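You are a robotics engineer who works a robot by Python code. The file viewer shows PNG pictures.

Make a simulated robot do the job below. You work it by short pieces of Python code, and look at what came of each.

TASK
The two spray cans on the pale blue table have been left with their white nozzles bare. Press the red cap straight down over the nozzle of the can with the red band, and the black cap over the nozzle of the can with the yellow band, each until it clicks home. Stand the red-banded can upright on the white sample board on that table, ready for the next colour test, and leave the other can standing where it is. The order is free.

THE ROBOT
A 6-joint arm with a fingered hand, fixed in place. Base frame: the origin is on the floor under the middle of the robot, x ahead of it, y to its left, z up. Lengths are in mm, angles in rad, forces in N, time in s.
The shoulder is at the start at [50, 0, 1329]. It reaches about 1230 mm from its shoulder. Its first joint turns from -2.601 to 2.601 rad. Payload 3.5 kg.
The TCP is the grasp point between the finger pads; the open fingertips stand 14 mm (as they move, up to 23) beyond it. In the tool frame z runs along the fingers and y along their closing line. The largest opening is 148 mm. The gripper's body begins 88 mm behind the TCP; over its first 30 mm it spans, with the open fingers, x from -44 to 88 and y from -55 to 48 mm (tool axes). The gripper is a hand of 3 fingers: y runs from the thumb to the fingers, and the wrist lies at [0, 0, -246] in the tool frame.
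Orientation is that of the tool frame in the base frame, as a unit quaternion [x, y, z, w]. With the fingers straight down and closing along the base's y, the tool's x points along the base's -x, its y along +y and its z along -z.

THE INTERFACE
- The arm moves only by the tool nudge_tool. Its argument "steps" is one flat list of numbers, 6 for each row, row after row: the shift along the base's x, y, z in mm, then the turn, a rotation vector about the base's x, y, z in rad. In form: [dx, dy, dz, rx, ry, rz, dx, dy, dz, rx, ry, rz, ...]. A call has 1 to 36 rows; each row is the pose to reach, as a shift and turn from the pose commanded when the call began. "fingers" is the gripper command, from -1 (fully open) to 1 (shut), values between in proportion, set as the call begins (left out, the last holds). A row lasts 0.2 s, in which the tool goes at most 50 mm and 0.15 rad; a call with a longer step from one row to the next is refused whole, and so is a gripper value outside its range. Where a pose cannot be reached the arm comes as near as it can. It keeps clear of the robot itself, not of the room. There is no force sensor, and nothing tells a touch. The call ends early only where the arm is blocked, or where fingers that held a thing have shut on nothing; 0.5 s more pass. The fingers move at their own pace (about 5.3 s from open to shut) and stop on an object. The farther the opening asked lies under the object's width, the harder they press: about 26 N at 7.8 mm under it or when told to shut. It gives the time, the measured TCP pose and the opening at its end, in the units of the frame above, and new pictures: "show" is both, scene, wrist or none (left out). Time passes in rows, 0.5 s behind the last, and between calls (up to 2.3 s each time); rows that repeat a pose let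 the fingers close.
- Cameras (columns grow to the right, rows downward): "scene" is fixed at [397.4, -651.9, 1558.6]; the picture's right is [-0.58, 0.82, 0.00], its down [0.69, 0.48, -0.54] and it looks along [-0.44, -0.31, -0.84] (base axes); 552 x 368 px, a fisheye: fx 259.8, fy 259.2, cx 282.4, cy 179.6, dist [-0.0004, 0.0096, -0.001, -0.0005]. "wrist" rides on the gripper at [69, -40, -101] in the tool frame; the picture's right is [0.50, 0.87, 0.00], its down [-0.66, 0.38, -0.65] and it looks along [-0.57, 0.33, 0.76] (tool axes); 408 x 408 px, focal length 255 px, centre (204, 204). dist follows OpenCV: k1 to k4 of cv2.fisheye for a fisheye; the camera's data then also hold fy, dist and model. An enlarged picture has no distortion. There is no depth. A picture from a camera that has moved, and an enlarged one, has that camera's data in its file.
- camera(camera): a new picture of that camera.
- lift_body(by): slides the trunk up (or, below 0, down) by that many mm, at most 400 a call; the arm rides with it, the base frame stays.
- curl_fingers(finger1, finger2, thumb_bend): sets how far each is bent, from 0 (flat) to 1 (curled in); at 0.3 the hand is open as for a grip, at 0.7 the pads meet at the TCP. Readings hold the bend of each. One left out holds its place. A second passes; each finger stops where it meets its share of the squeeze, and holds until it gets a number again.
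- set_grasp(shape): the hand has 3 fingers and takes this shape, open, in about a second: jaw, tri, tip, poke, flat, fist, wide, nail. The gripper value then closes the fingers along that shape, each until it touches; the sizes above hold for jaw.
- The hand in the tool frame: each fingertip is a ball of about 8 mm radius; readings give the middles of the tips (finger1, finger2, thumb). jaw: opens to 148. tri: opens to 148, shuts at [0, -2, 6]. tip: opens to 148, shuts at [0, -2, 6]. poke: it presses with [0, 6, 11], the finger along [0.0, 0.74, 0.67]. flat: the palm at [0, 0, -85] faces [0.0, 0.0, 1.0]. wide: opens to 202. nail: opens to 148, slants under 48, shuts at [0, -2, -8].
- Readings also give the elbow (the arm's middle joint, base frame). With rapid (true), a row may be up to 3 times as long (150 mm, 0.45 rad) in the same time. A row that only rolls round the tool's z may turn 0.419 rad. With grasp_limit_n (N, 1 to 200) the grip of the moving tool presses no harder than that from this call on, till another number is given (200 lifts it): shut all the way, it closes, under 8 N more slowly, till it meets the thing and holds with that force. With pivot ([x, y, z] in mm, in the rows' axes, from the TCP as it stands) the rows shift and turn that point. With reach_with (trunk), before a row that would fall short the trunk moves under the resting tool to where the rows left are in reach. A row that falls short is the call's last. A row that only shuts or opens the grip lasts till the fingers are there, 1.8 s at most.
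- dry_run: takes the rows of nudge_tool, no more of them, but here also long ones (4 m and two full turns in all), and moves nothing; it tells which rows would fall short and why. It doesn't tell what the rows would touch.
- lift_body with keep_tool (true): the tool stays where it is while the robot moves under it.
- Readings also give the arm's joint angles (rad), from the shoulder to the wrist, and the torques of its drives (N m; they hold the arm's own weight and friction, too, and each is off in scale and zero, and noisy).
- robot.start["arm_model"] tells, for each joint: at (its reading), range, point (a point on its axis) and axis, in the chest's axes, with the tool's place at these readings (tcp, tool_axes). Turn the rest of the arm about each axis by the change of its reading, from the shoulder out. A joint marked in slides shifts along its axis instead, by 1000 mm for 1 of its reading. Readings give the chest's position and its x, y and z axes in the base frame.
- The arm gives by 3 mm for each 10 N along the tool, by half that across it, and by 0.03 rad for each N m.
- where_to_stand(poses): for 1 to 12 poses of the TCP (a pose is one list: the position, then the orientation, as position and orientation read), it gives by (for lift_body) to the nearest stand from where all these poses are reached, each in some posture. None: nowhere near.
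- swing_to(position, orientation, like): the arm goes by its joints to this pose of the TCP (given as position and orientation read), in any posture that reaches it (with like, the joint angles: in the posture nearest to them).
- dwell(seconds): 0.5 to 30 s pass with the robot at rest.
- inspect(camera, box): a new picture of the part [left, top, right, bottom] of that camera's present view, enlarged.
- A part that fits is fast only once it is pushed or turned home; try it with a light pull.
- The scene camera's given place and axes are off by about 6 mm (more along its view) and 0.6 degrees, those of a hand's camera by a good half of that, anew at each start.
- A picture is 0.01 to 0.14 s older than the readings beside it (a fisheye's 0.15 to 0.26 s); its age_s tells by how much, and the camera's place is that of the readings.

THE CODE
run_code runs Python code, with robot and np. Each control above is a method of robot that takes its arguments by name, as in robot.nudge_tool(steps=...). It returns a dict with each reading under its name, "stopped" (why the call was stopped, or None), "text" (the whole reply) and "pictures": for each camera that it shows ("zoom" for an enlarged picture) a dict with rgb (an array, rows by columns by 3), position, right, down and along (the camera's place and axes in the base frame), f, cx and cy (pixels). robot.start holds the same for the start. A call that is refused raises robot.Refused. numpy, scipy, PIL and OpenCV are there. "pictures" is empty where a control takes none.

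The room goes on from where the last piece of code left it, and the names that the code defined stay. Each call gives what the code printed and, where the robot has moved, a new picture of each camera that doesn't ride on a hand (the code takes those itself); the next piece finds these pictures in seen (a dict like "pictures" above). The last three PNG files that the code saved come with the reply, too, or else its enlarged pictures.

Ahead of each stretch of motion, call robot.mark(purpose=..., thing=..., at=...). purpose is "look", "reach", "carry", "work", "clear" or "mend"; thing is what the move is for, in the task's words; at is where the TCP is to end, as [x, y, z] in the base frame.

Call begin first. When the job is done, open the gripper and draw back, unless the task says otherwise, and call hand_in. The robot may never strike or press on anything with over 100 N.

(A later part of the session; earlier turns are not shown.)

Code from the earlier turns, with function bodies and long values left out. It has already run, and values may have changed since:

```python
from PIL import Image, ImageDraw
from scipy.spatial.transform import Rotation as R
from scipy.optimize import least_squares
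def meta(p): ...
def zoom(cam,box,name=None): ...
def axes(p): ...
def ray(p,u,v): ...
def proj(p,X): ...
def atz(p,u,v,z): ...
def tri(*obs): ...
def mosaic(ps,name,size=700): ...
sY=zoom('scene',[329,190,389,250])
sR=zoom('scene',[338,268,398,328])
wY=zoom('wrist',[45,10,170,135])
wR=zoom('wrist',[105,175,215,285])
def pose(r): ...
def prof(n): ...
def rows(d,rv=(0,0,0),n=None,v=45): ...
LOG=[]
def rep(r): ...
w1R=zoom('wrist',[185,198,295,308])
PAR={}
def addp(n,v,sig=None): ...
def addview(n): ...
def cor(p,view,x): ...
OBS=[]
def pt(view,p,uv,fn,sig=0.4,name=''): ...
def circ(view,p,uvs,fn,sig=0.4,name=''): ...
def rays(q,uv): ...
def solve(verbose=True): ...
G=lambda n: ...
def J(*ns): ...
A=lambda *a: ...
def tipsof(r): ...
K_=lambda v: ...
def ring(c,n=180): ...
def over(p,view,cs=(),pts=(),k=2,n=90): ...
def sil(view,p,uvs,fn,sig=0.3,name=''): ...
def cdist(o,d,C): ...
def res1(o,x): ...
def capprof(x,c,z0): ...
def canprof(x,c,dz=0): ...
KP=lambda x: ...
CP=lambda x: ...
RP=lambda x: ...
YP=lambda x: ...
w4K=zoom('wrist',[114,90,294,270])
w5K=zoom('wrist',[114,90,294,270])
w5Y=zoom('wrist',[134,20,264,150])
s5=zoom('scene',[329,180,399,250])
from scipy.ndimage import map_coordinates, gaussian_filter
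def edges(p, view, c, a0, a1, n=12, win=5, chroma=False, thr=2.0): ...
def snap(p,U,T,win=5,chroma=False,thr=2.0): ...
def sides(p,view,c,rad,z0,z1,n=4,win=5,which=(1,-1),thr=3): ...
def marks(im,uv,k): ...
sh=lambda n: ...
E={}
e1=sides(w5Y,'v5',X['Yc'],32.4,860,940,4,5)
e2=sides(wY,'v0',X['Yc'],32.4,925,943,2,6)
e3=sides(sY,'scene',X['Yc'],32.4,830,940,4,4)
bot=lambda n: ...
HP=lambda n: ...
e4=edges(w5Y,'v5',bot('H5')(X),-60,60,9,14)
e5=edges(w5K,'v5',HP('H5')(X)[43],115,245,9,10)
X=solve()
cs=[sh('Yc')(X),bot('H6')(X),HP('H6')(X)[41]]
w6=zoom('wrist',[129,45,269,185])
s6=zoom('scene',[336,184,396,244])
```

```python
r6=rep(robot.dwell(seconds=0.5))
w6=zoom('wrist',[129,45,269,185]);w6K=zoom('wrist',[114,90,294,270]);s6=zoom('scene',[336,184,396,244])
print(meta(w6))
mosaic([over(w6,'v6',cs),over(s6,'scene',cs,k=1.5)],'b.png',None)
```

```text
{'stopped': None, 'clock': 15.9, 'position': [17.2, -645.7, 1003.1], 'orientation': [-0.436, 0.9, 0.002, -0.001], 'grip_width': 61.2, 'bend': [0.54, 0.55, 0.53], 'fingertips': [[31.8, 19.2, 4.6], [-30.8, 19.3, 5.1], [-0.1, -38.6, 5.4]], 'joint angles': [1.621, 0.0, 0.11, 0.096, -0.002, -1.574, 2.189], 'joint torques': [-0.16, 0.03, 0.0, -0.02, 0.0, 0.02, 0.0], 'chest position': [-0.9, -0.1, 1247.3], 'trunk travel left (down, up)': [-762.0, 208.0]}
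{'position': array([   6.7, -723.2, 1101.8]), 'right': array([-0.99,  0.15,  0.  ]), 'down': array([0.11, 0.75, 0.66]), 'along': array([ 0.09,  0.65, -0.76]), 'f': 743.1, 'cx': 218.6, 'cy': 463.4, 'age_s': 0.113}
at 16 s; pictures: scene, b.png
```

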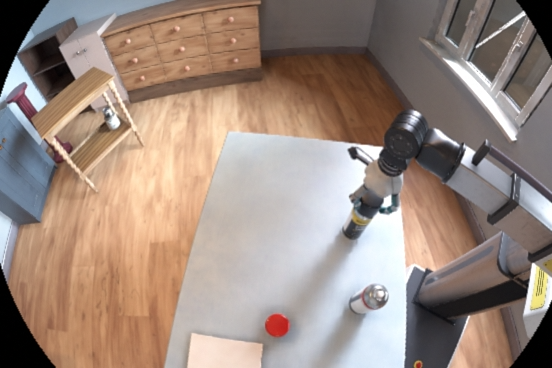

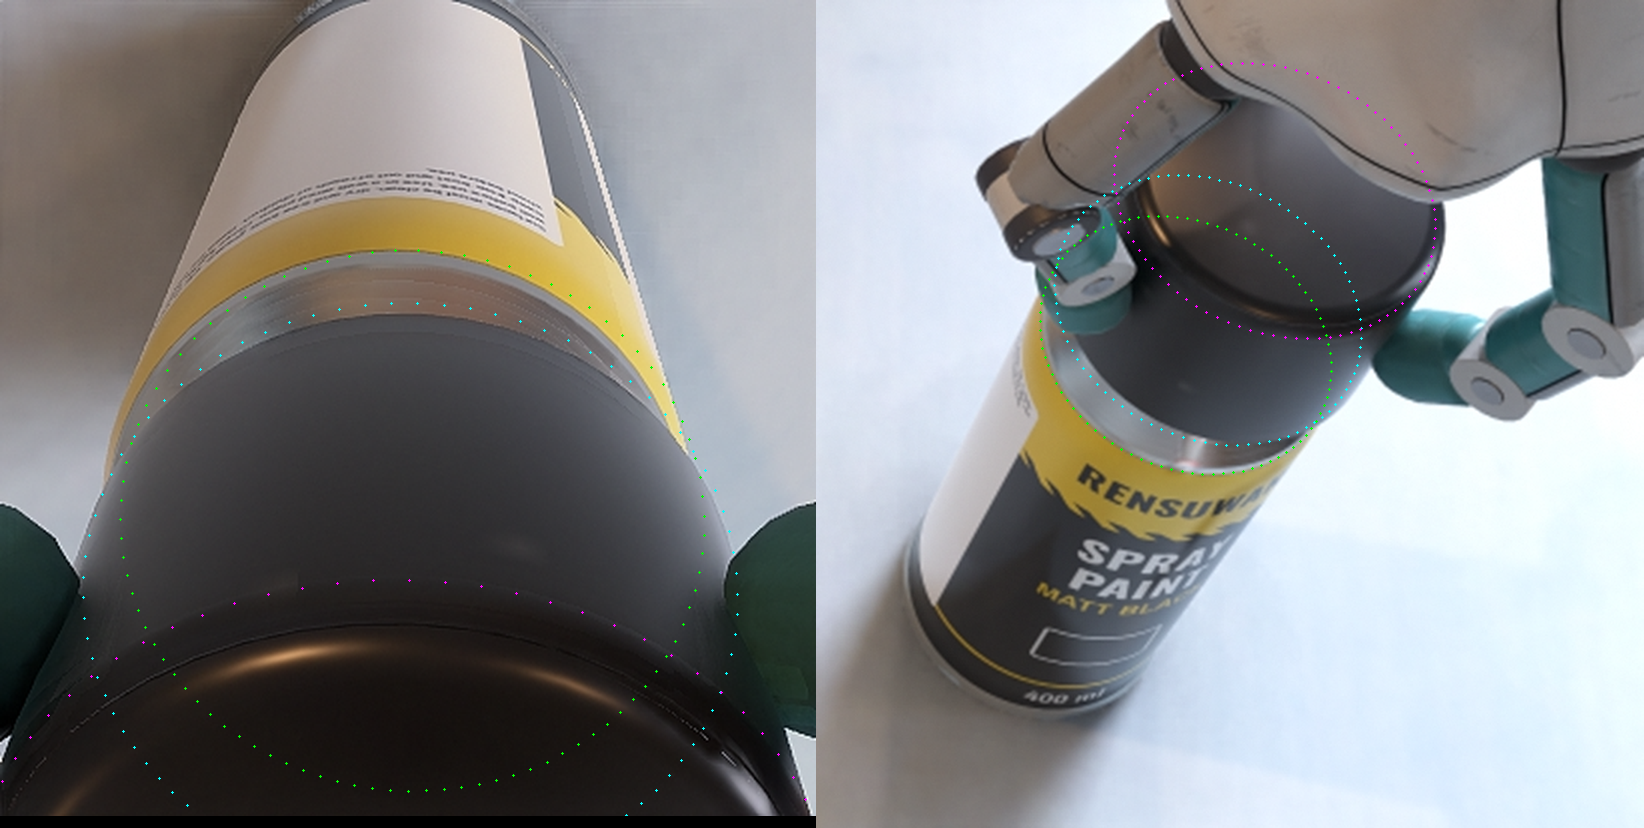

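```python
OBS[:]=[o for o in OBS if not(o[1]=='scene' and o[6] in('Hbot','Hs'))]
addp('v5',[0]*6,[1,1,1,.003,.003,.003]);addp('v6',[0]*6,[.8,.8,.8,.003,.003,.003]);X['v6']=np.array([1.2,0,0,0,0,0.])
addp('H6',X['H6']+[0,1.3,.7]);X['H6']=PAR['H6'][0]
e0=edges(w6,'v6',sh('Yc')(X),-50,50,9,6,True);circ('v6',w6,e0,sh('Yc'),.2,'Ysh')
e1=sides(w6,'v6',X['Yc'],32.4,860,940,4,5);sil('v6',w6,e1,YP,name='Ys')
# the cap has not moved in the hand: its clean outline from the earlier wrist picture holds here too
p_=dict(w6K);p_['rgb']=w4K['rgb']
e4=edges(p_,'v6',bot('H6')(X),-60,60,9,8);circ('v6',p_,e4,bot('H6'),.2,'Hbot')
e5=edges(p_,'v6',HP('H6')(X)[43],115,245,9,8);sil('v6',p_,np.r_[e5,(A([859,510],[1526,510])-[816,0])/2],HP('H6'),.3,'Hs')
e6=edges(s6,'scene',bot('H6')(X),-40,70,9,4);circ('scene',s6,e6,bot('H6'),.2,'Hbot')
e7=edges(s6,'scene',HP('H6')(X)[40],95,120,3,4);sil('scene',s6,e7,HP('H6'),.3,'Hs')
X=solve()
print('offset can-cap',X['Yc']-X['H6'][:2],X['H6'][2]-X['zsh'])
cs=[sh('Yc')(X),bot('H6')(X),HP('H6')(X)[41]]
mosaic([marks(over(w6,'v6',cs),np.r_[e1,e0],2),marks(over(s6,'scene',cs,k=1.5),np.r_[e6,e7],1.5)],'b.png',None)
```

```text
scene [-0.6846, -2.3178, 1.2263, 0.0068, 0.0003, -0.0027] +- 
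wrist [2.7555, -0.5341, 5.0359, 0.0002, -0.003, -0.0012] +- 
v0 [-0.1079, 0.073, 0.4454, 0.0003, 0.0004, -0.0014] +- 
v1 [0.1344, 0.2029, -0.0444, -0.0014, -0.0034, 0.0039] +- 
spA [ 375.12 -662.98  855.93] +- [0.86 0.88 2.02]
spB [ 407.49 -660.72  856.19] +- [0.89 0.91 2.02]
spK [ 234.   -816.22  855.91] +- [0.92 0.9  2.01]
b1 [ 456.37 -673.86] +- [0.95 0.99]
b2 [ 558.39 -611.98] +- [1.16 1.16]
zb [816.67] +- [2.07]
zt [804.82] +- [2.02]
tc [ 569.88 -151.04] +- [3.85 4.15]
Rc [ 209.48 -511.14] +- [0.78 0.69]
Yc [  18.81 -646.24] +- [0.92 0.79]
zn [980.96] +- [1.92]
Kc [ 220.65 -812.98] +- [0.9  0.86]
Cc [ 390.53 -671.38] +- [0.83 0.88]
rc [32.59] +- [0.13]
zsh [949.29] +- [1.9]
rs [31.31] +- [0.12]
ze [854.19] +- [1.97]
v2 [-0.0367, 0.0493, -0.1921, 0.0001, 0.0001, -0.0033] +- 
hc [50.64] +- [0.45]
rt [31.97] +- [0.12]
rr [4.06] +- [0.85]
rse [30.79] +- [0.15]
rb [32.27] +- [0.09]
lab [ 214.98 -541.73  823.85] +- [0.83 1.47 2.24]
v5 [-0.2782, -0.6832, -0.3543, 0.0009, -0.0004, -0.0001] +- 
H5 [  18.96 -648.25 1001.61] +- [0.94 0.83 2.02]
v6 [0.5317, -0.2312, 0.1102, 0.0002, 0.0014, 0.0005] +- 
H6 [  17.79 -645.06  967.55] +- [0.93 0.78 1.88]
[('spA', 'scene', 0.07), ('spA', 'v0', 0.04), ('spA', 'v1', 0.1), ('spB', 'scene', 0.07), ('spB', 'v0', 0.04), ('spB', 'v1', 0.04), ('spK', 'scene', 0.13), ('spK', 'v1', 0.09), ('b1', 'scene', 0.25), ('b1', 'v1', 0.02), ('b1b', 'v1', 0.25), ('b2', 'scene', 0.03), ('b2', 'v1', 0.06), ('b2', 'v0', 0.15), ('b2b', 'v0', 0.15), ('tc', 'v0', 1.47), ('tc', 'v1', 0.91), ('Rn', 'scene', 0.41), ('Rn', 'v0', 0.32), ('Rn', 'v1', 0.07), ('Yn', 'scene', 0.48), ('Yn', 'v0', 0.26), ('th0', 'scene', 0.91), ('f20', 'scene', 1.03), ('th1', 'scene', 0.59), ('f21', 'scene', 1.73), ('Kbot', 'scene', 0.39), ('Cbot', 'v1', 0.24), ('Cbot', 'v0', 0.24), ('spK',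 'v2', 0.04), ('Kbot', 'v2', 0.24), ('Ks', 'v1', 0.22), ('Ks', 'scene', 0.09), ('Ks', 'v2', 0.35), ('Cs', 'scene', 0.14), ('Cs', 'v1', 0.4), ('Cs', 'v0', 0.57), ('Cs', 'v2', 0.17), ('Cseam', 'v1', 0.36), ('Kseam', 'v2', 0.1), ('Cseam', 'v2', 0.08), ('Kseam', 'v1', 0.1), ('Rs', 'v2', 0.09), ('Rs', 'v1', 0.31), ('lab', 'v2', 0.05), ('lab', 'v1', 0.05), ('Ysh', 'v0', 0.01), ('Ysh', 'scene', 0.03), ('Ysh', 'v5', 0.03), ('Rsh', 'v0', 0.03), ('Rsh', 'v1', 0.04), ('Rsh', 'scene', 0.02), ('Ys', 'v5', 0.04), ('Ys', 'v0', 0.02), ('Ys', 'scene', 0.12), ('Hbot', 'v5', 0.02), ('Hs', 'v5', 0.08), ('Ysh', 'v6', 0.05), ('Ys', 'v6', 0.45), ('Hbot', 'v6', 0.03), ('Hs', 'v6', 0.08), ('Hbot', 'scene', 0.47), ('Hs', 'scene', 0.17)]
offset can-cap [ 1.02 -1.18] [18.26]
at 16 s; pictures: b.png
```

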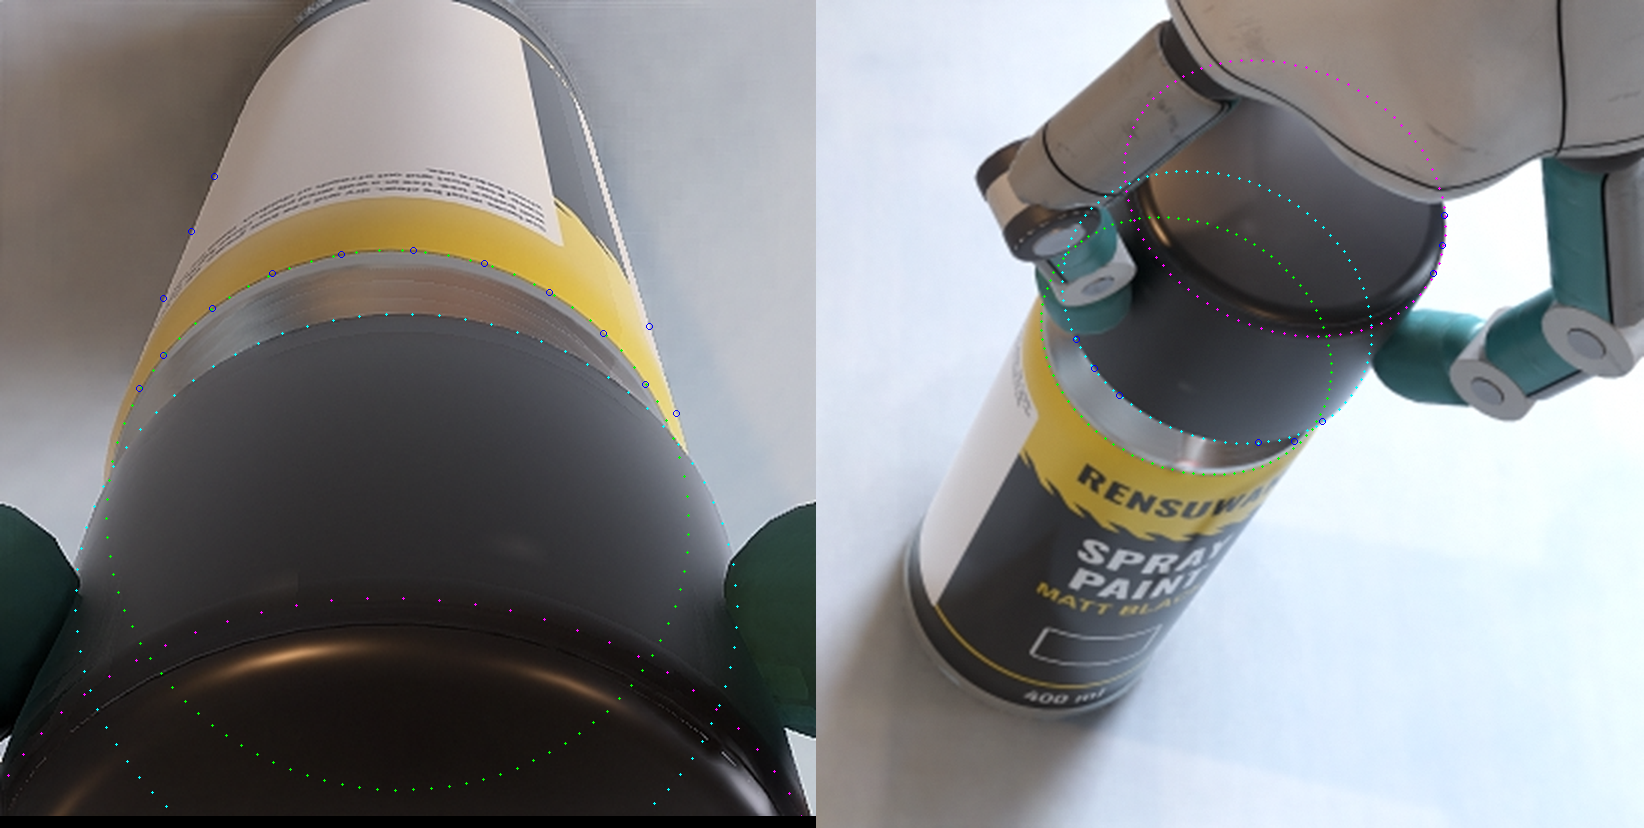

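```python
robot.mark(purpose='work',thing='black cap',at=[18,-646,979])
r=rep(robot.nudge_tool(steps=rows([1.0,-1.2,0],n=1)))
r7=rep(robot.lift_body(by=-23))
w7=zoom('wrist',[129,45,269,185]);w7K=zoom('wrist',[114,90,294,270]);s7=zoom('scene',[336,184,396,244])
seat=np.r_[X['Yc'],X['zsh']];X['S']=seat
cs=[sh('Yc')(X),bot('S')(X),HP('S')(X)[41]]
mosaic([over(w7,'v7',cs),over(s7,'scene',cs,k=1.5)],'b.png',None);mosaic([w6K,w7K],'a.png',816)
```

```text
{'stopped': None, 'clock': 16.4, 'position': [17.6, -644.3, 1001.3], 'orientation': [-0.436, 0.9, 0.002, -0.001], 'grip_width': 61.2, 'bend': [0.55, 0.55, 0.53], 'fingertips': [[31.8, 19.2, 4.6], [-30.8, 19.3, 5.1], [-0.1, -38.6, 5.4]], 'joint angles': [1.62, 0.0, 0.11, 0.096, -0.003, -1.574, 2.19], 'joint torques': [-0.31, 0.02, 0.16, 0.11, -0.02, 0.01, 0.03], 'chest position': [-0.9, -0.1, 1247.3], 'trunk travel left (down, up)': [-762.0, 208.0]}
{'stopped': None, 'clock': 17.3, 'position': [16.8, -643.8, 980.1], 'orientation': [-0.435, 0.9, -0.001, -0.001], 'grip_width': 63.7, 'bend': [0.55, 0.57, 0.52], 'fingertips': [[33.0, 18.2, 3.7], [-29.9, 16.6, 2.5], [0.3, -39.0, 4.8]], 'joint angles': [1.62, 0.0, 0.11, 0.096, -0.002, -1.571, 2.19], 'joint torques': [-0.01, 0.03, -1.83, -1.81, 0.13, -0.29, -0.05], 'chest position': [-0.9, 2.3, 1224.8], 'trunk travel left (down, up)': [-739.0, 231.0]}
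at 17 s; pictures: scene, b.png, a.png
```

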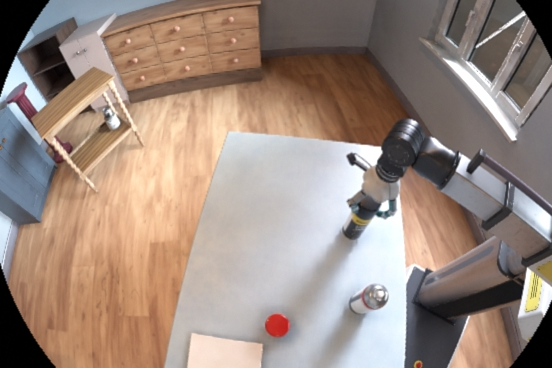

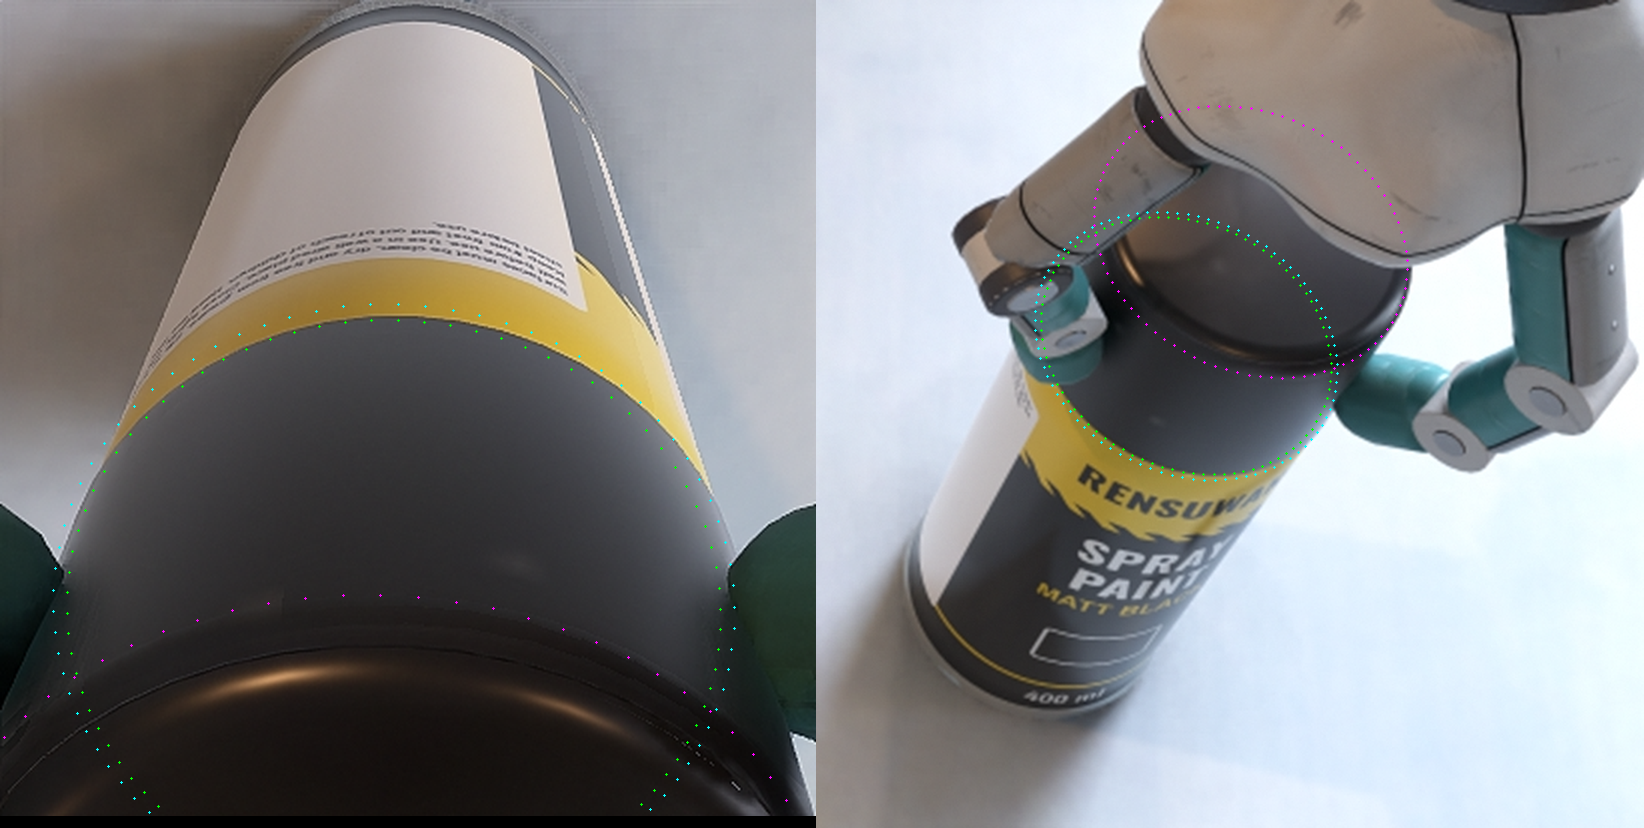

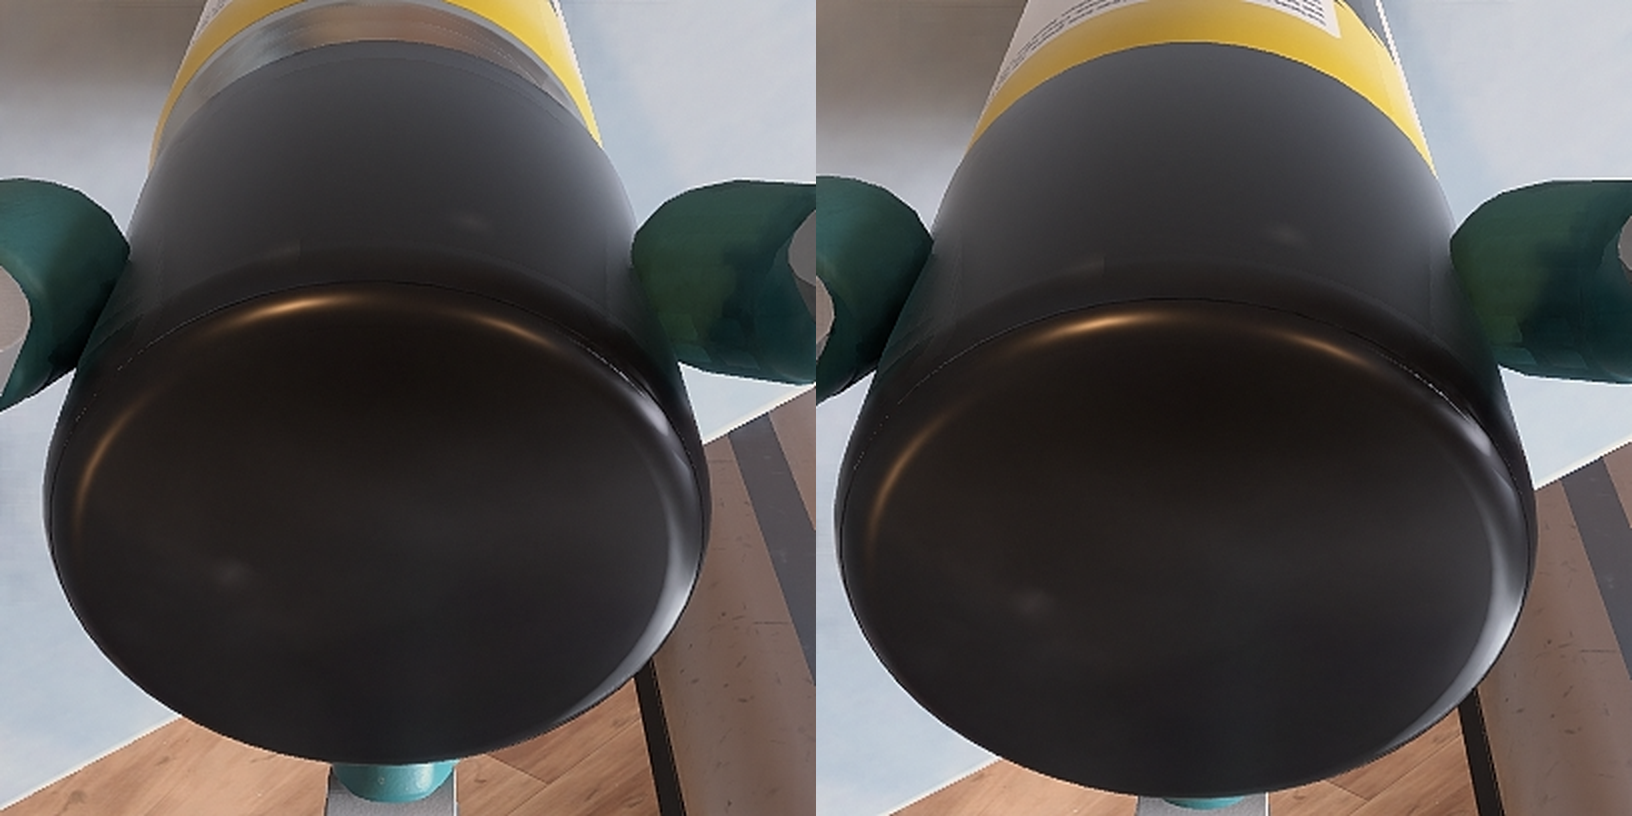

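```python
def fitcap(pK,pC,can,H0,view=None,dz=0,tilt=True,cancol=True,win=10):
    # fits the view's offset to the can, and the cap's place and tilt, from wrist pictures
    global X
    X['vt']=np.zeros(6);X['Ht']=np.array(H0,float);tl=np.zeros(2)
    shc=np.r_[can[:2],X['zsh'][0]+dz,X['rs'][0]]
    for it in range(3):
        wn=win if it==0 else 4
        eb=edges(pK,'vt',bot('Ht')(X),-55,55,11,wn)
        top=HP('Ht')(X)[43].copy();top[:2]+=tl*48
        et=edges(pK,'vt',top,80,280,21,wn+3)
        es=sides(pC,'vt',can,X['rb'][0],870+dz,938+dz,6,max(4,wn-4)) if pC is not None else None
        def f(v):
            x=dict(X);x['vt']=v[:6];H=v[6:9];Rm=R.from_rotvec([-v[10],v[9],0]).as_matrix()
            q=cor(pK,'vt',x);o=Rm.T@(q['position']-H)+[0,0,0];out=[]
            for e,C in((eb,np.r_[0,0,0,X['rc']]),(et,capprof(X,[0,0],0))):
                a,ff=cdist(o,rays(q,e)@Rm,C);i=a.argmin(0);j=np.arange(len(e));out.append(a[i,j]*ff[i,j]/.1)
            if es is not None and len(es): out.append(res1(('s','vt',meta(pC),es,lambda x:canprof(x,can,dz),0,''),x)/.2)
            return np.concatenate(out+[v[:6]/[.8,.8,.8,.002,.002,.002],v[9:11]/(.05 if tilt else 1e-4)])
        so=least_squares(f,np.r_[X['vt'],X['Ht'],tl],x_scale='jac',loss='cauchy',f_scale=2);X['vt']=so.x[:6];X['Ht']=so.x[6:9];tl=so.x[9:11]
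    q=cor(pK,'vt',X);print('cap',X['Ht'],'rel can',X['Ht']-shc[:3],'tilt',np.round(tl,4).tolist(),'rel cam',X['Ht']-q['position'],'view',X['vt'][:3],'med res',np.median(np.abs(so.fun)),len(eb),len(et))
    return X['Ht'].copy(),tl
fitcap(p_,w6,X['Yc'],X['H6'])
fitcap(w7K,w7,X['Yc'],seat+[0,1,0])
def fitscene(p,can,z0,a0=-40,a1=70,top=(95,120)):
    X['Ht']=np.r_[can[:2],z0]
    e6=edges(p,'scene',bot('Ht')(X),a0,a1,13,5);e7=edges(p,'scene',HP('Ht')(X)[41],top[0],top[1],max(3,int((top[1]-top[0])/10)),5)
    def f(v):
        x=dict(X);x['Ht']=np.r_[can[:2],v[0]];a=res1(('c','scene',meta(p),e6,bot('Ht'),0,''),x);x['Ht']=np.r_[can[:2],v[1]]
        return np.r_[a,res1(('s','scene',meta(p),e7,HP('Ht'),0,''),x)]
    so=least_squares(f,[z0,z0],loss='cauchy',f_scale=.3);print('scene: cap rim z by rim / by top',so.x,so.x-X['zsh'],so.fun);return so.x
fitscene(s7,X['Yc'],950)
```

```text
cap [  17.72 -645.11  967.76] rel can [-1.09  1.13 18.47] tilt [0.0001, 0.0036] rel cam [  13.87   74.83 -129.89] view [ 0.53 -0.06 -0.06] med res 0.34710567416209226 11 21
cap [  18.55 -646.58  951.18] rel can [-0.26 -0.34  1.88] tilt [0.0033, -0.0154] rel cam [  14.2    72.65 -124.46] view [-0.65 -0.46 -0.38] med res 0.43255035053553287 11 20
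scene: cap rim z by rim / by top [951.69 951.57] [2.4  2.28] [ 1.74 -0.05 -0.02 -0.01  0.01  0.01  0.01 -0.04  0.03  0.03 -0.06  0.92  0.08  0.05 -1.61]
at 17 s; pictures: none, as the robot has not moved
```

```python
robot.mark(purpose='work',thing='black cap',at=[18,-646,973])
r8=rep(robot.lift_body(by=-6))
w8=zoom('wrist',[129,45,269,185]);w8K=zoom('wrist',[94,88,300,294]);s8=zoom('scene',[336,184,396,244])
fitcap(w8K,w8,X['Yc'],seat+[0,0,1]);fitscene(s8,X['Yc'],950)
mosaic([over(w8,'vt',cs),over(s8,'scene',cs,k=1.5)],'b.png',None);mosaic([robot.camera(camera='wrist')['pictures']['wrist'],w8K],'a.png',816)
```

```text
{'stopped': None, 'clock': 17.9, 'position': [17.7, -644.1, 974.3], 'orientation': [-0.435, 0.9, 0.0, -0.002], 'grip_width': 63.7, 'bend': [0.55, 0.57, 0.52], 'fingertips': [[31.4, 21.0, 4.0], [-29.9, 16.6, 2.5], [0.3, -39.0, 4.8]], 'joint angles': [1.62, 0.0, 0.11, 0.096, -0.002, -1.569, 2.19], 'joint torques': [-0.45, 0.04, -1.63, -1.71, 0.02, -0.39, 0.01], 'chest position': [0.7, 3.2, 1218.4], 'trunk travel left (down, up)': [-733.0, 237.0]}
cap [  18.64 -646.58  951.8 ] rel can [-0.17 -0.35  2.51] tilt [0.0014, -0.0087] rel cam [  13.67   72.18 -118.9 ] view [ 0.65 -0.4  -0.31] med res 0.37335179296712995 11 21
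scene: cap rim z by rim / by top [951.69 951.42] [2.4  2.13] [ 0.93  0.06 -0.   -0.    0.   -0.    0.01 -0.07 -0.    0.   -0.1  -0.07  0.88  0.02 -0.01]
at 18 s; pictures: scene, b.png, a.png
```

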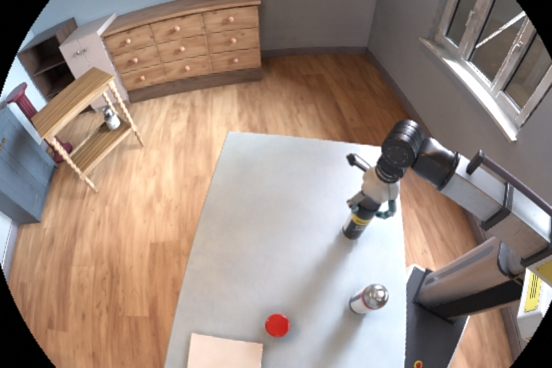

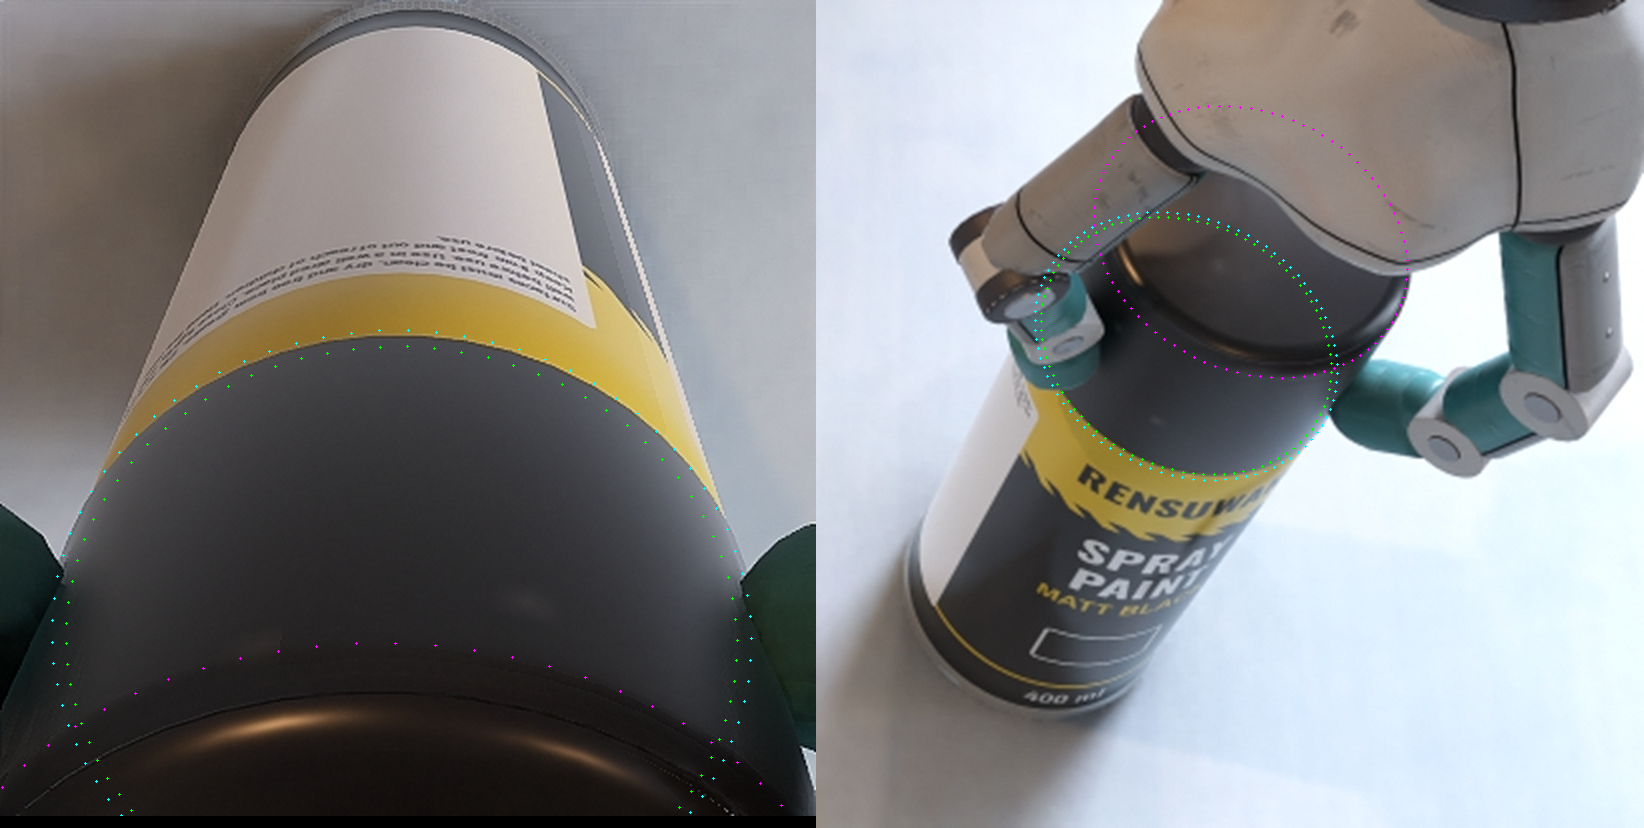

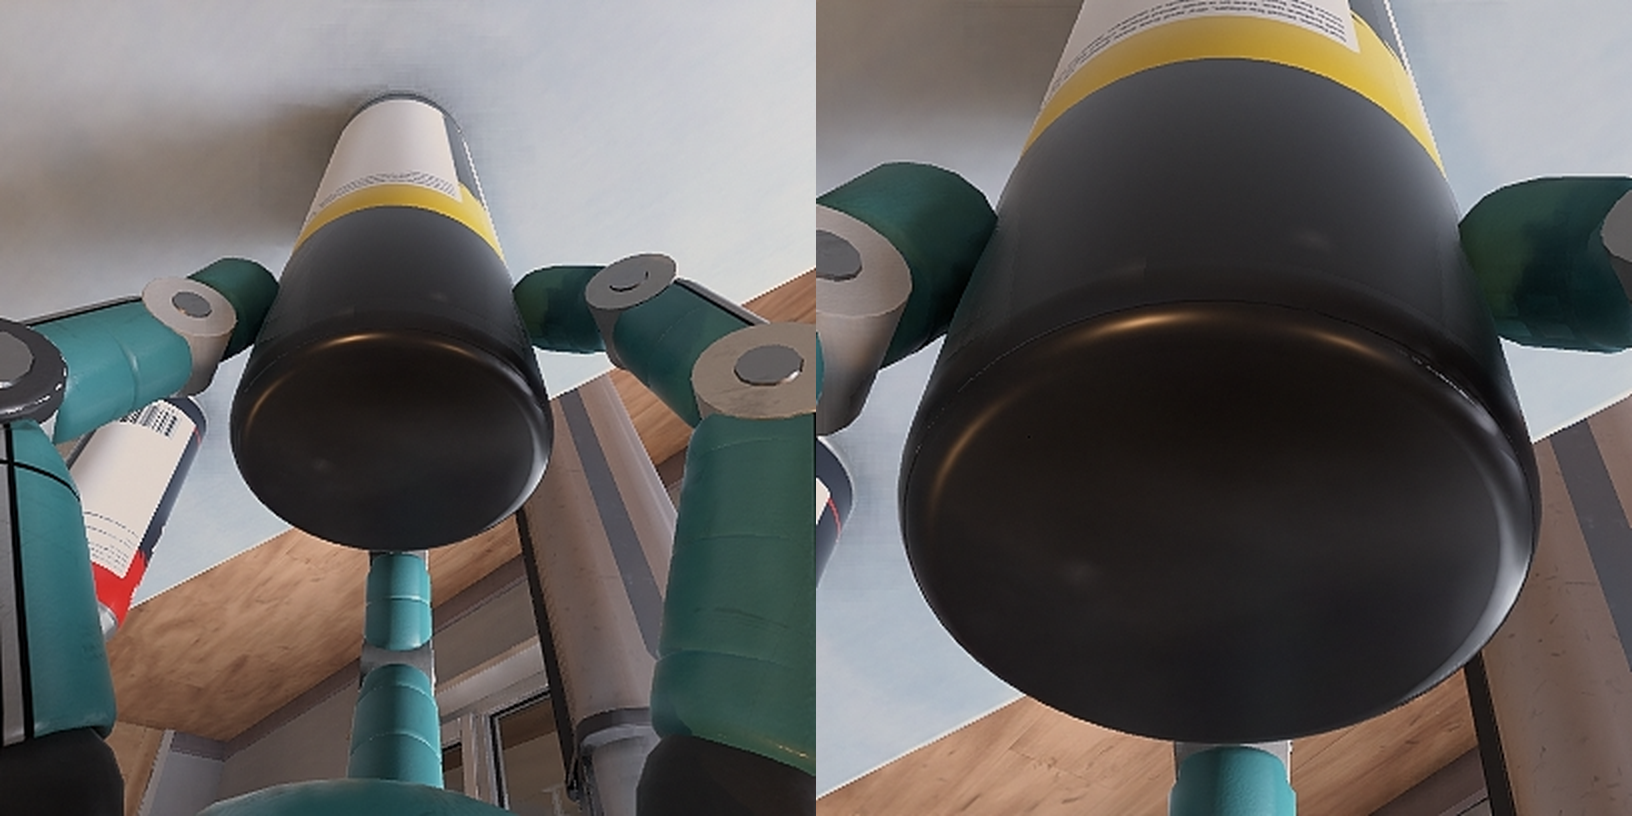

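```python
for l in LOG: print(l['clock'],l['position'],l['chest position'],l['chest axes'],l['elbow'],l['trunk travel left (down, up)'],l['joint torques'])
sz=zoom('scene',[342,202,378,238]);mosaic([sz,over(sz,'scene',[sh('Yc')(X),bot('S')(X)],k=1.5,n=40)],'a.png',828)
```

```text
2.9 [227.6, -802.3, 1083.1] [0.6, 0.8, 1328.3] [[1.0, 0.0, 0.0], [0.0, 1.0, 0.0002], [0.0, -0.0002, 1.0]] [205.6, -708.0, 1332.2] [-844.0, 126.0] [-0.38, 0.03, 0.14, 0.24, 0.04, 0.04, -0.03]
3.7 [219.8, -813.5, 1082.3] [0.5, 0.7, 1328.3] [[1.0, 0.0, 0.0001], [0.0, 1.0, 0.0002], [-0.0001, -0.0002, 1.0]] [199.6, -715.0, 1327.5] [-844.0, 126.0] [0.06, 0.04, -0.44, -0.32, 0.01, 0.01, -0.02]
6.8 [220.2, -812.7, 839.6] [-0.2, -0.4, 1085.0] [[1.0, 0.0, 0.0], [0.0, 1.0, 0.0001], [0.0, -0.0001, 1.0]] [197.7, -716.2, 1084.8] [-601.0, 369.0] [0.06, 0.03, 0.21, 0.23, 0.0, 0.01, 0.0]
8.9 [219.1, -812.6, 839.9] [-0.2, -0.4, 1085.5] [[1.0, 0.0, 0.0], [0.0, 1.0, 0.0001], [0.0, -0.0001, 1.0]] [199.9, -715.2, 1085.9] [-601.0, 369.0] [-0.01, 0.04, 0.26, 0.24, 0.0, 0.01, 0.0]
11.7 [219.9, -814.4, 1035.8] [0.9, -0.5, 1281.3] [[1.0, 0.0, 0.0], [0.0, 1.0, 0.0001], [0.0, -0.0001, 1.0]] [200.1, -716.2, 1280.4] [-796.0, 174.0] [0.02, 0.03, 0.17, 0.14, 0.0, 0.01, 0.0]
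14.0 [17.5, -647.7, 1035.9] [0.9, -0.3, 1281.3] [[1.0, 0.0, 0.0], [0.0, 1.0, 0.0], [0.0, 0.0, 1.0]] [22.2, -549.3, 1280.9] [-796.0, 174.0] [-0.24, 0.04, 0.37, 0.42, -0.06, -0.03, 0.05]
14.5 [16.1, -644.3, 1036.0] [0.8, -0.3, 1281.3] [[1.0, 0.0, 0.0001], [0.0, 1.0, 0.0], [-0.0001, 0.0, 1.0]] [21.3, -545.1, 1283.0] [-796.0, 174.0] [0.27, 0.03, 0.46, 0.41, 0.01, 0.06, -0.02]
15.4 [16.0, -644.5, 1000.9] [-0.5, 0.1, 1246.9] [[1.0, 0.0, 0.0], [0.0, 1.0, 0.0001], [0.0, -0.0001, 1.0]] [23.9, -546.1, 1245.0] [-762.0, 208.0] [0.13, 0.03, 0.08, 0.2, 0.01, 0.01, -0.01]
15.9 [17.2, -645.7, 1003.1] [-0.9, -0.1, 1247.3] [[1.0, 0.0, 0.0], [0.0, 1.0, 0.0001], [0.0, -0.0001, 1.0]] [23.9, -546.1, 1245.0] [-762.0, 208.0] [-0.16, 0.03, 0.0, -0.02, 0.0, 0.02, 0.0]
16.4 [17.6, -644.3, 1001.3] [-0.9, -0.1, 1247.3] [[1.0, 0.0, 0.0], [0.0, 1.0, 0.0001], [0.0, -0.0001, 1.0]] [23.6, -543.2, 1247.7] [-762.0, 208.0] [-0.31, 0.02, 0.16, 0.11, -0.02, 0.01, 0.03]
17.3 [16.8, -643.8, 980.1] [-0.9, 2.3, 1224.8] [[1.0, -0.0001, 0.0001], [0.0001, 1.0, -0.0023], [-0.0001, 0.0023, 1.0]] [22.3, -544.3, 1224.0] [-739.0, 231.0] [-0.01, 0.03, -1.83, -1.81, 0.13, -0.29, -0.05]
17.9 [17.7, -644.1, 974.3] [0.7, 3.2, 1218.4] [[1.0, 0.0, 0.0001], [0.0, 1.0, -0.0024], [-0.0001, 0.0024, 1.0]] [23.8, -547.4, 1218.1] [-733.0, 237.0] [-0.45, 0.04, -1.63, -1.71, 0.02, -0.39, 0.01]
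at 18 s; pictures: a.png
```

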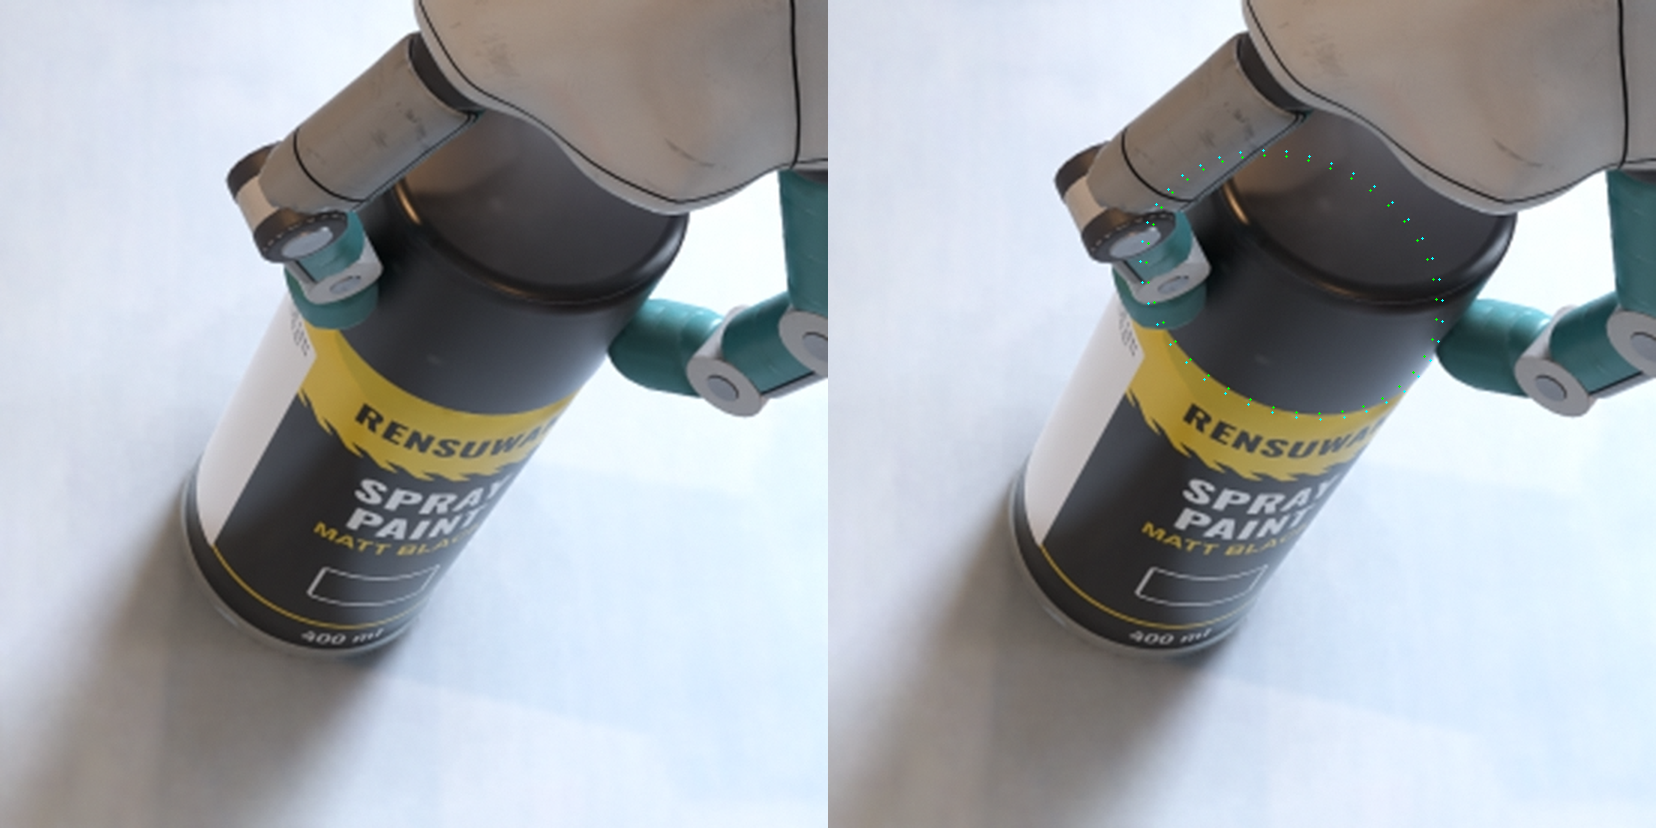

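```python
robot.mark(purpose='work',thing='black cap',at=[18,-646,981])
r9=rep(robot.lift_body(by=8));print(r9['chest axes'])
w9=zoom('wrist',[129,45,269,185]);w9K=zoom('wrist',[94,88,300,294]);s9=zoom('scene',[342,202,378,238])
fitcap(w9K,w9,X['Yc'],seat+[0,0,7]);fitscene(s9,X['Yc'],954)
mosaic([w8,w9],'b.png',816);mosaic([sz,s9],'a.png',828)
```

```text
{'stopped': None, 'clock': 18.8, 'position': [17.7, -645.5, 980.8], 'orientation': [-0.436, 0.9, 0.003, 0.0], 'grip_width': 62.4, 'bend': [0.54, 0.56, 0.52], 'fingertips': [[32.6, 20.3, 5.2], [-30.3, 17.3, 3.5], [0.3, -39.0, 4.8]], 'joint angles': [1.62, 0.0, 0.11, 0.096, -0.003, -1.574, 2.19], 'joint torques': [0.1, 0.03, -0.23, -0.03, 0.02, -0.01, 0.02], 'chest position': [0.3, 0.3, 1225.8], 'trunk travel left (down, up)': [-741.0, 229.0]}
[[1.0, 0.0001, 0.0], [-0.0001, 1.0, 0.0005], [0.0, -0.0005, 1.0]]
cap [  18.41 -646.13  954.44] rel can [-0.4   0.1   5.15] tilt [-0.0033, 0.0009] rel cam [  12.89   73.34 -120.83] view [-0.12  0.13  0.1 ] med res 0.45347314433318975 11 21
scene: cap rim z by rim / by top [954.97 951.96] [5.68 2.67] [ 0.59  0.41  0.3   0.14  0.   -0.15 -0.35 -0.48 -0.75 -0.83  1.07 -0.72 -0.35  0.02  1.83]
at 19 s; pictures: scene, b.png, a.png
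```

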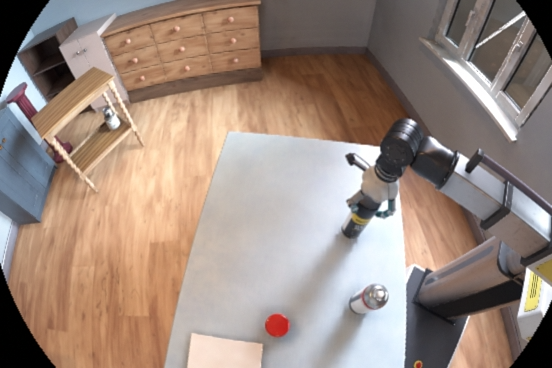

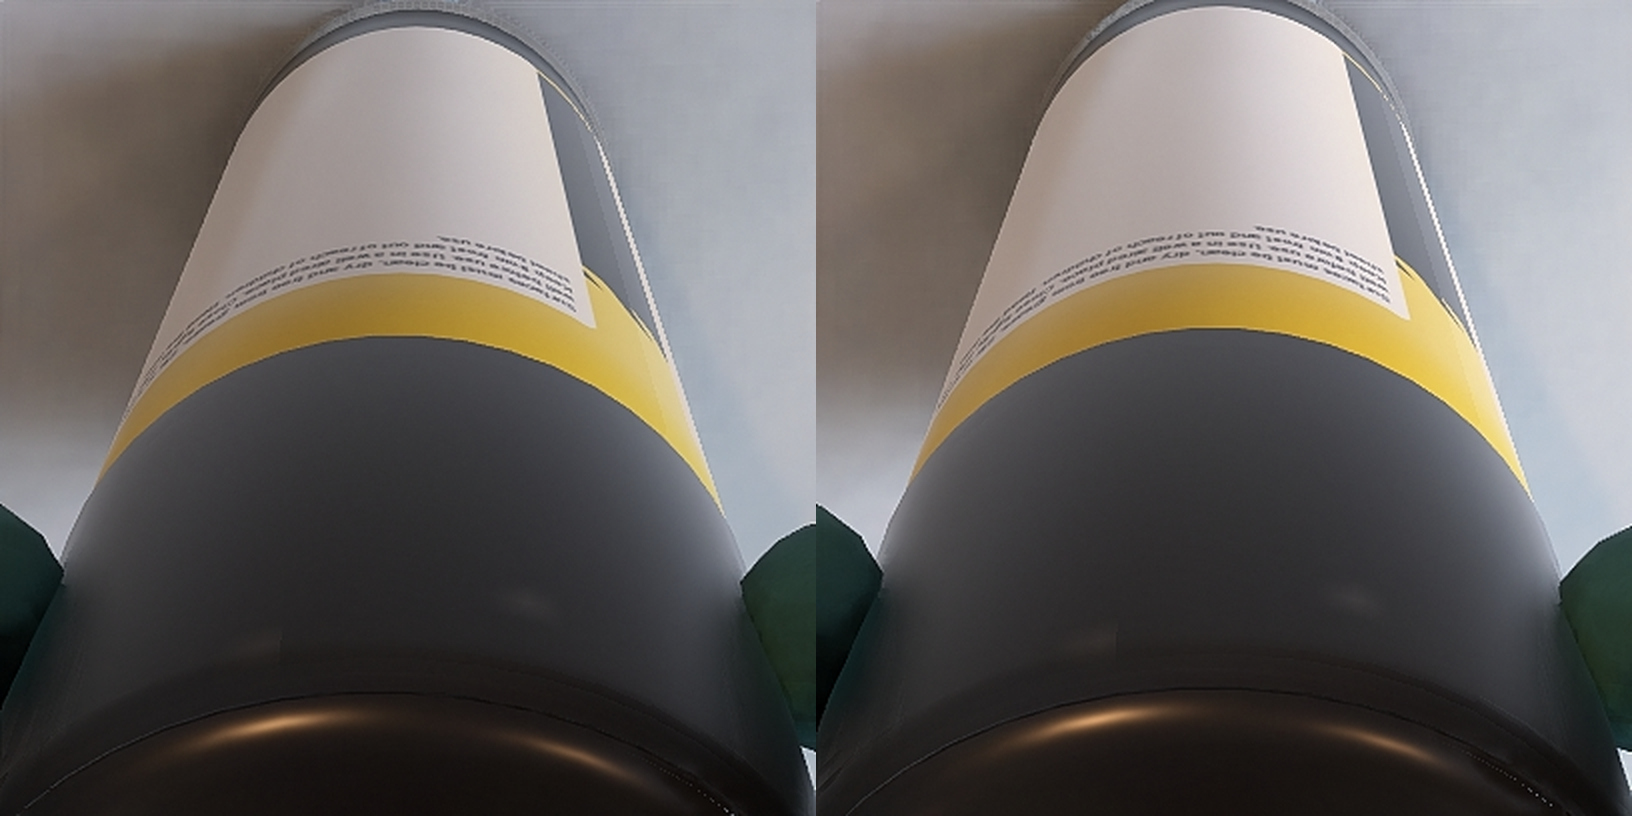

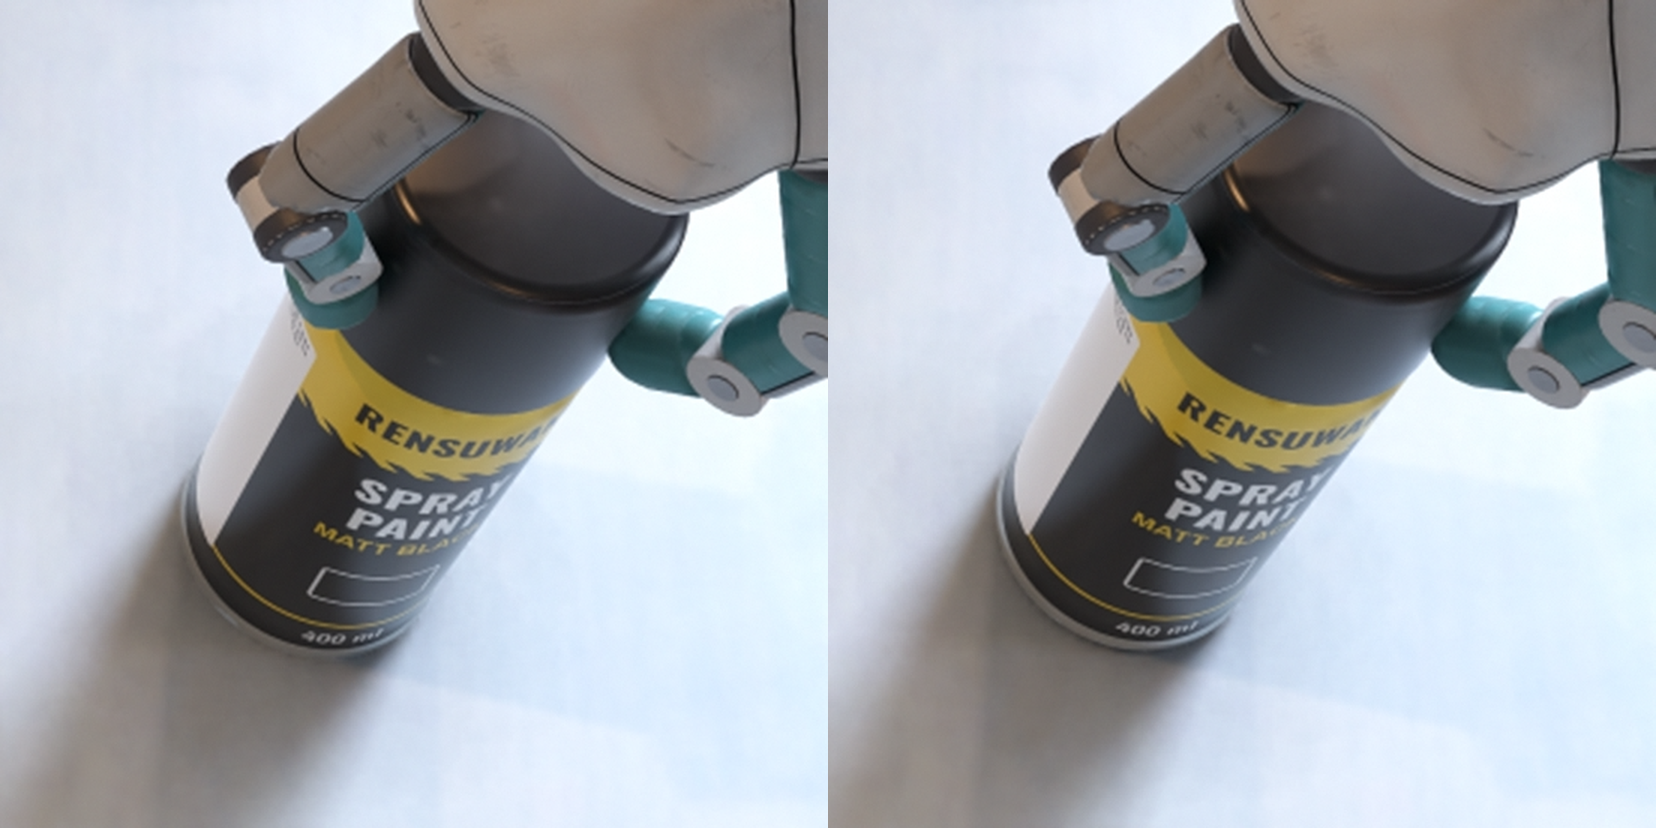

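```python
r=rep(robot.lift_body(by=-4.5));print(r['chest axes'])
robot.mark(purpose='clear',thing='black cap',at=[18,-645,1036])
r=rep(robot.nudge_tool(steps=[0]*6,fingers=-0.4))
r10=rep(robot.lift_body(by=60))
w10=zoom('wrist',[114,40,294,220]);s10=zoom('scene',[336,184,396,244])
mosaic([w10,s10],'a.png',816)
```

```text
{'stopped': None, 'clock': 19.4, 'position': [19.1, -645.8, 977.1], 'orientation': [-0.436, 0.9, 0.001, -0.001], 'grip_width': 62.4, 'bend': [0.54, 0.56, 0.52], 'fingertips': [[32.6, 20.3, 5.2], [-30.3, 17.3, 3.5], [0.3, -39.0, 4.8]], 'joint angles': [1.62, 0.0, 0.11, 0.098, -0.002, -1.573, 2.192], 'joint torques': [0.85, 0.04, -1.12, -1.36, -0.4, -0.19, 0.03], 'chest position': [0.5, 1.4, 1220.8], 'trunk travel left (down, up)': [-737.0, 233.0]}
[[1.0, 0.0002, -0.0002], [-0.0002, 1.0, -0.0009], [0.0002, 0.0009, 1.0]]
{'stopped': None, 'clock': 21.6, 'position': [17.4, -645.8, 975.7], 'orientation': [-0.436, 0.9, 0.002, 0.0], 'grip_width': 101.8, 'bend': [0.42, 0.42, 0.43], 'fingertips': [[50.4, 28.6, 6.0], [-50.7, 30.2, 6.5], [0.2, -60.3, 5.7]], 'joint angles': [1.62, 0.0, 0.11, 0.096, -0.002, -1.574, 2.19], 'joint torques': [0.06, 0.03, -0.07, 0.03, 0.01, 0.02, 0.0], 'chest position': [-0.5, -0.5, 1222.3], 'trunk travel left (down, up)': [-737.0, 233.0]}
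{'stopped': None, 'clock': 22.9, 'position': [18.6, -645.8, 1035.5], 'orientation': [-0.436, 0.9, 0.002, 0.0], 'grip_width': 101.9, 'bend': [0.42, 0.42, 0.43], 'fingertips': [[50.4, 28.6, 6.0], [-50.7, 30.2, 6.5], [0.2, -60.3, 5.7]], 'joint angles': [1.62, 0.0, 0.11, 0.096, -0.002, -1.574, 2.192], 'joint torques': [-0.24, 0.03, 0.07, 0.12, -0.01, 0.0, 0.0], 'chest position': [-0.1, 0.6, 1280.2], 'trunk travel left (down, up)': [-797.0, 173.0]}
at 23 s; pictures: scene, a.png
```

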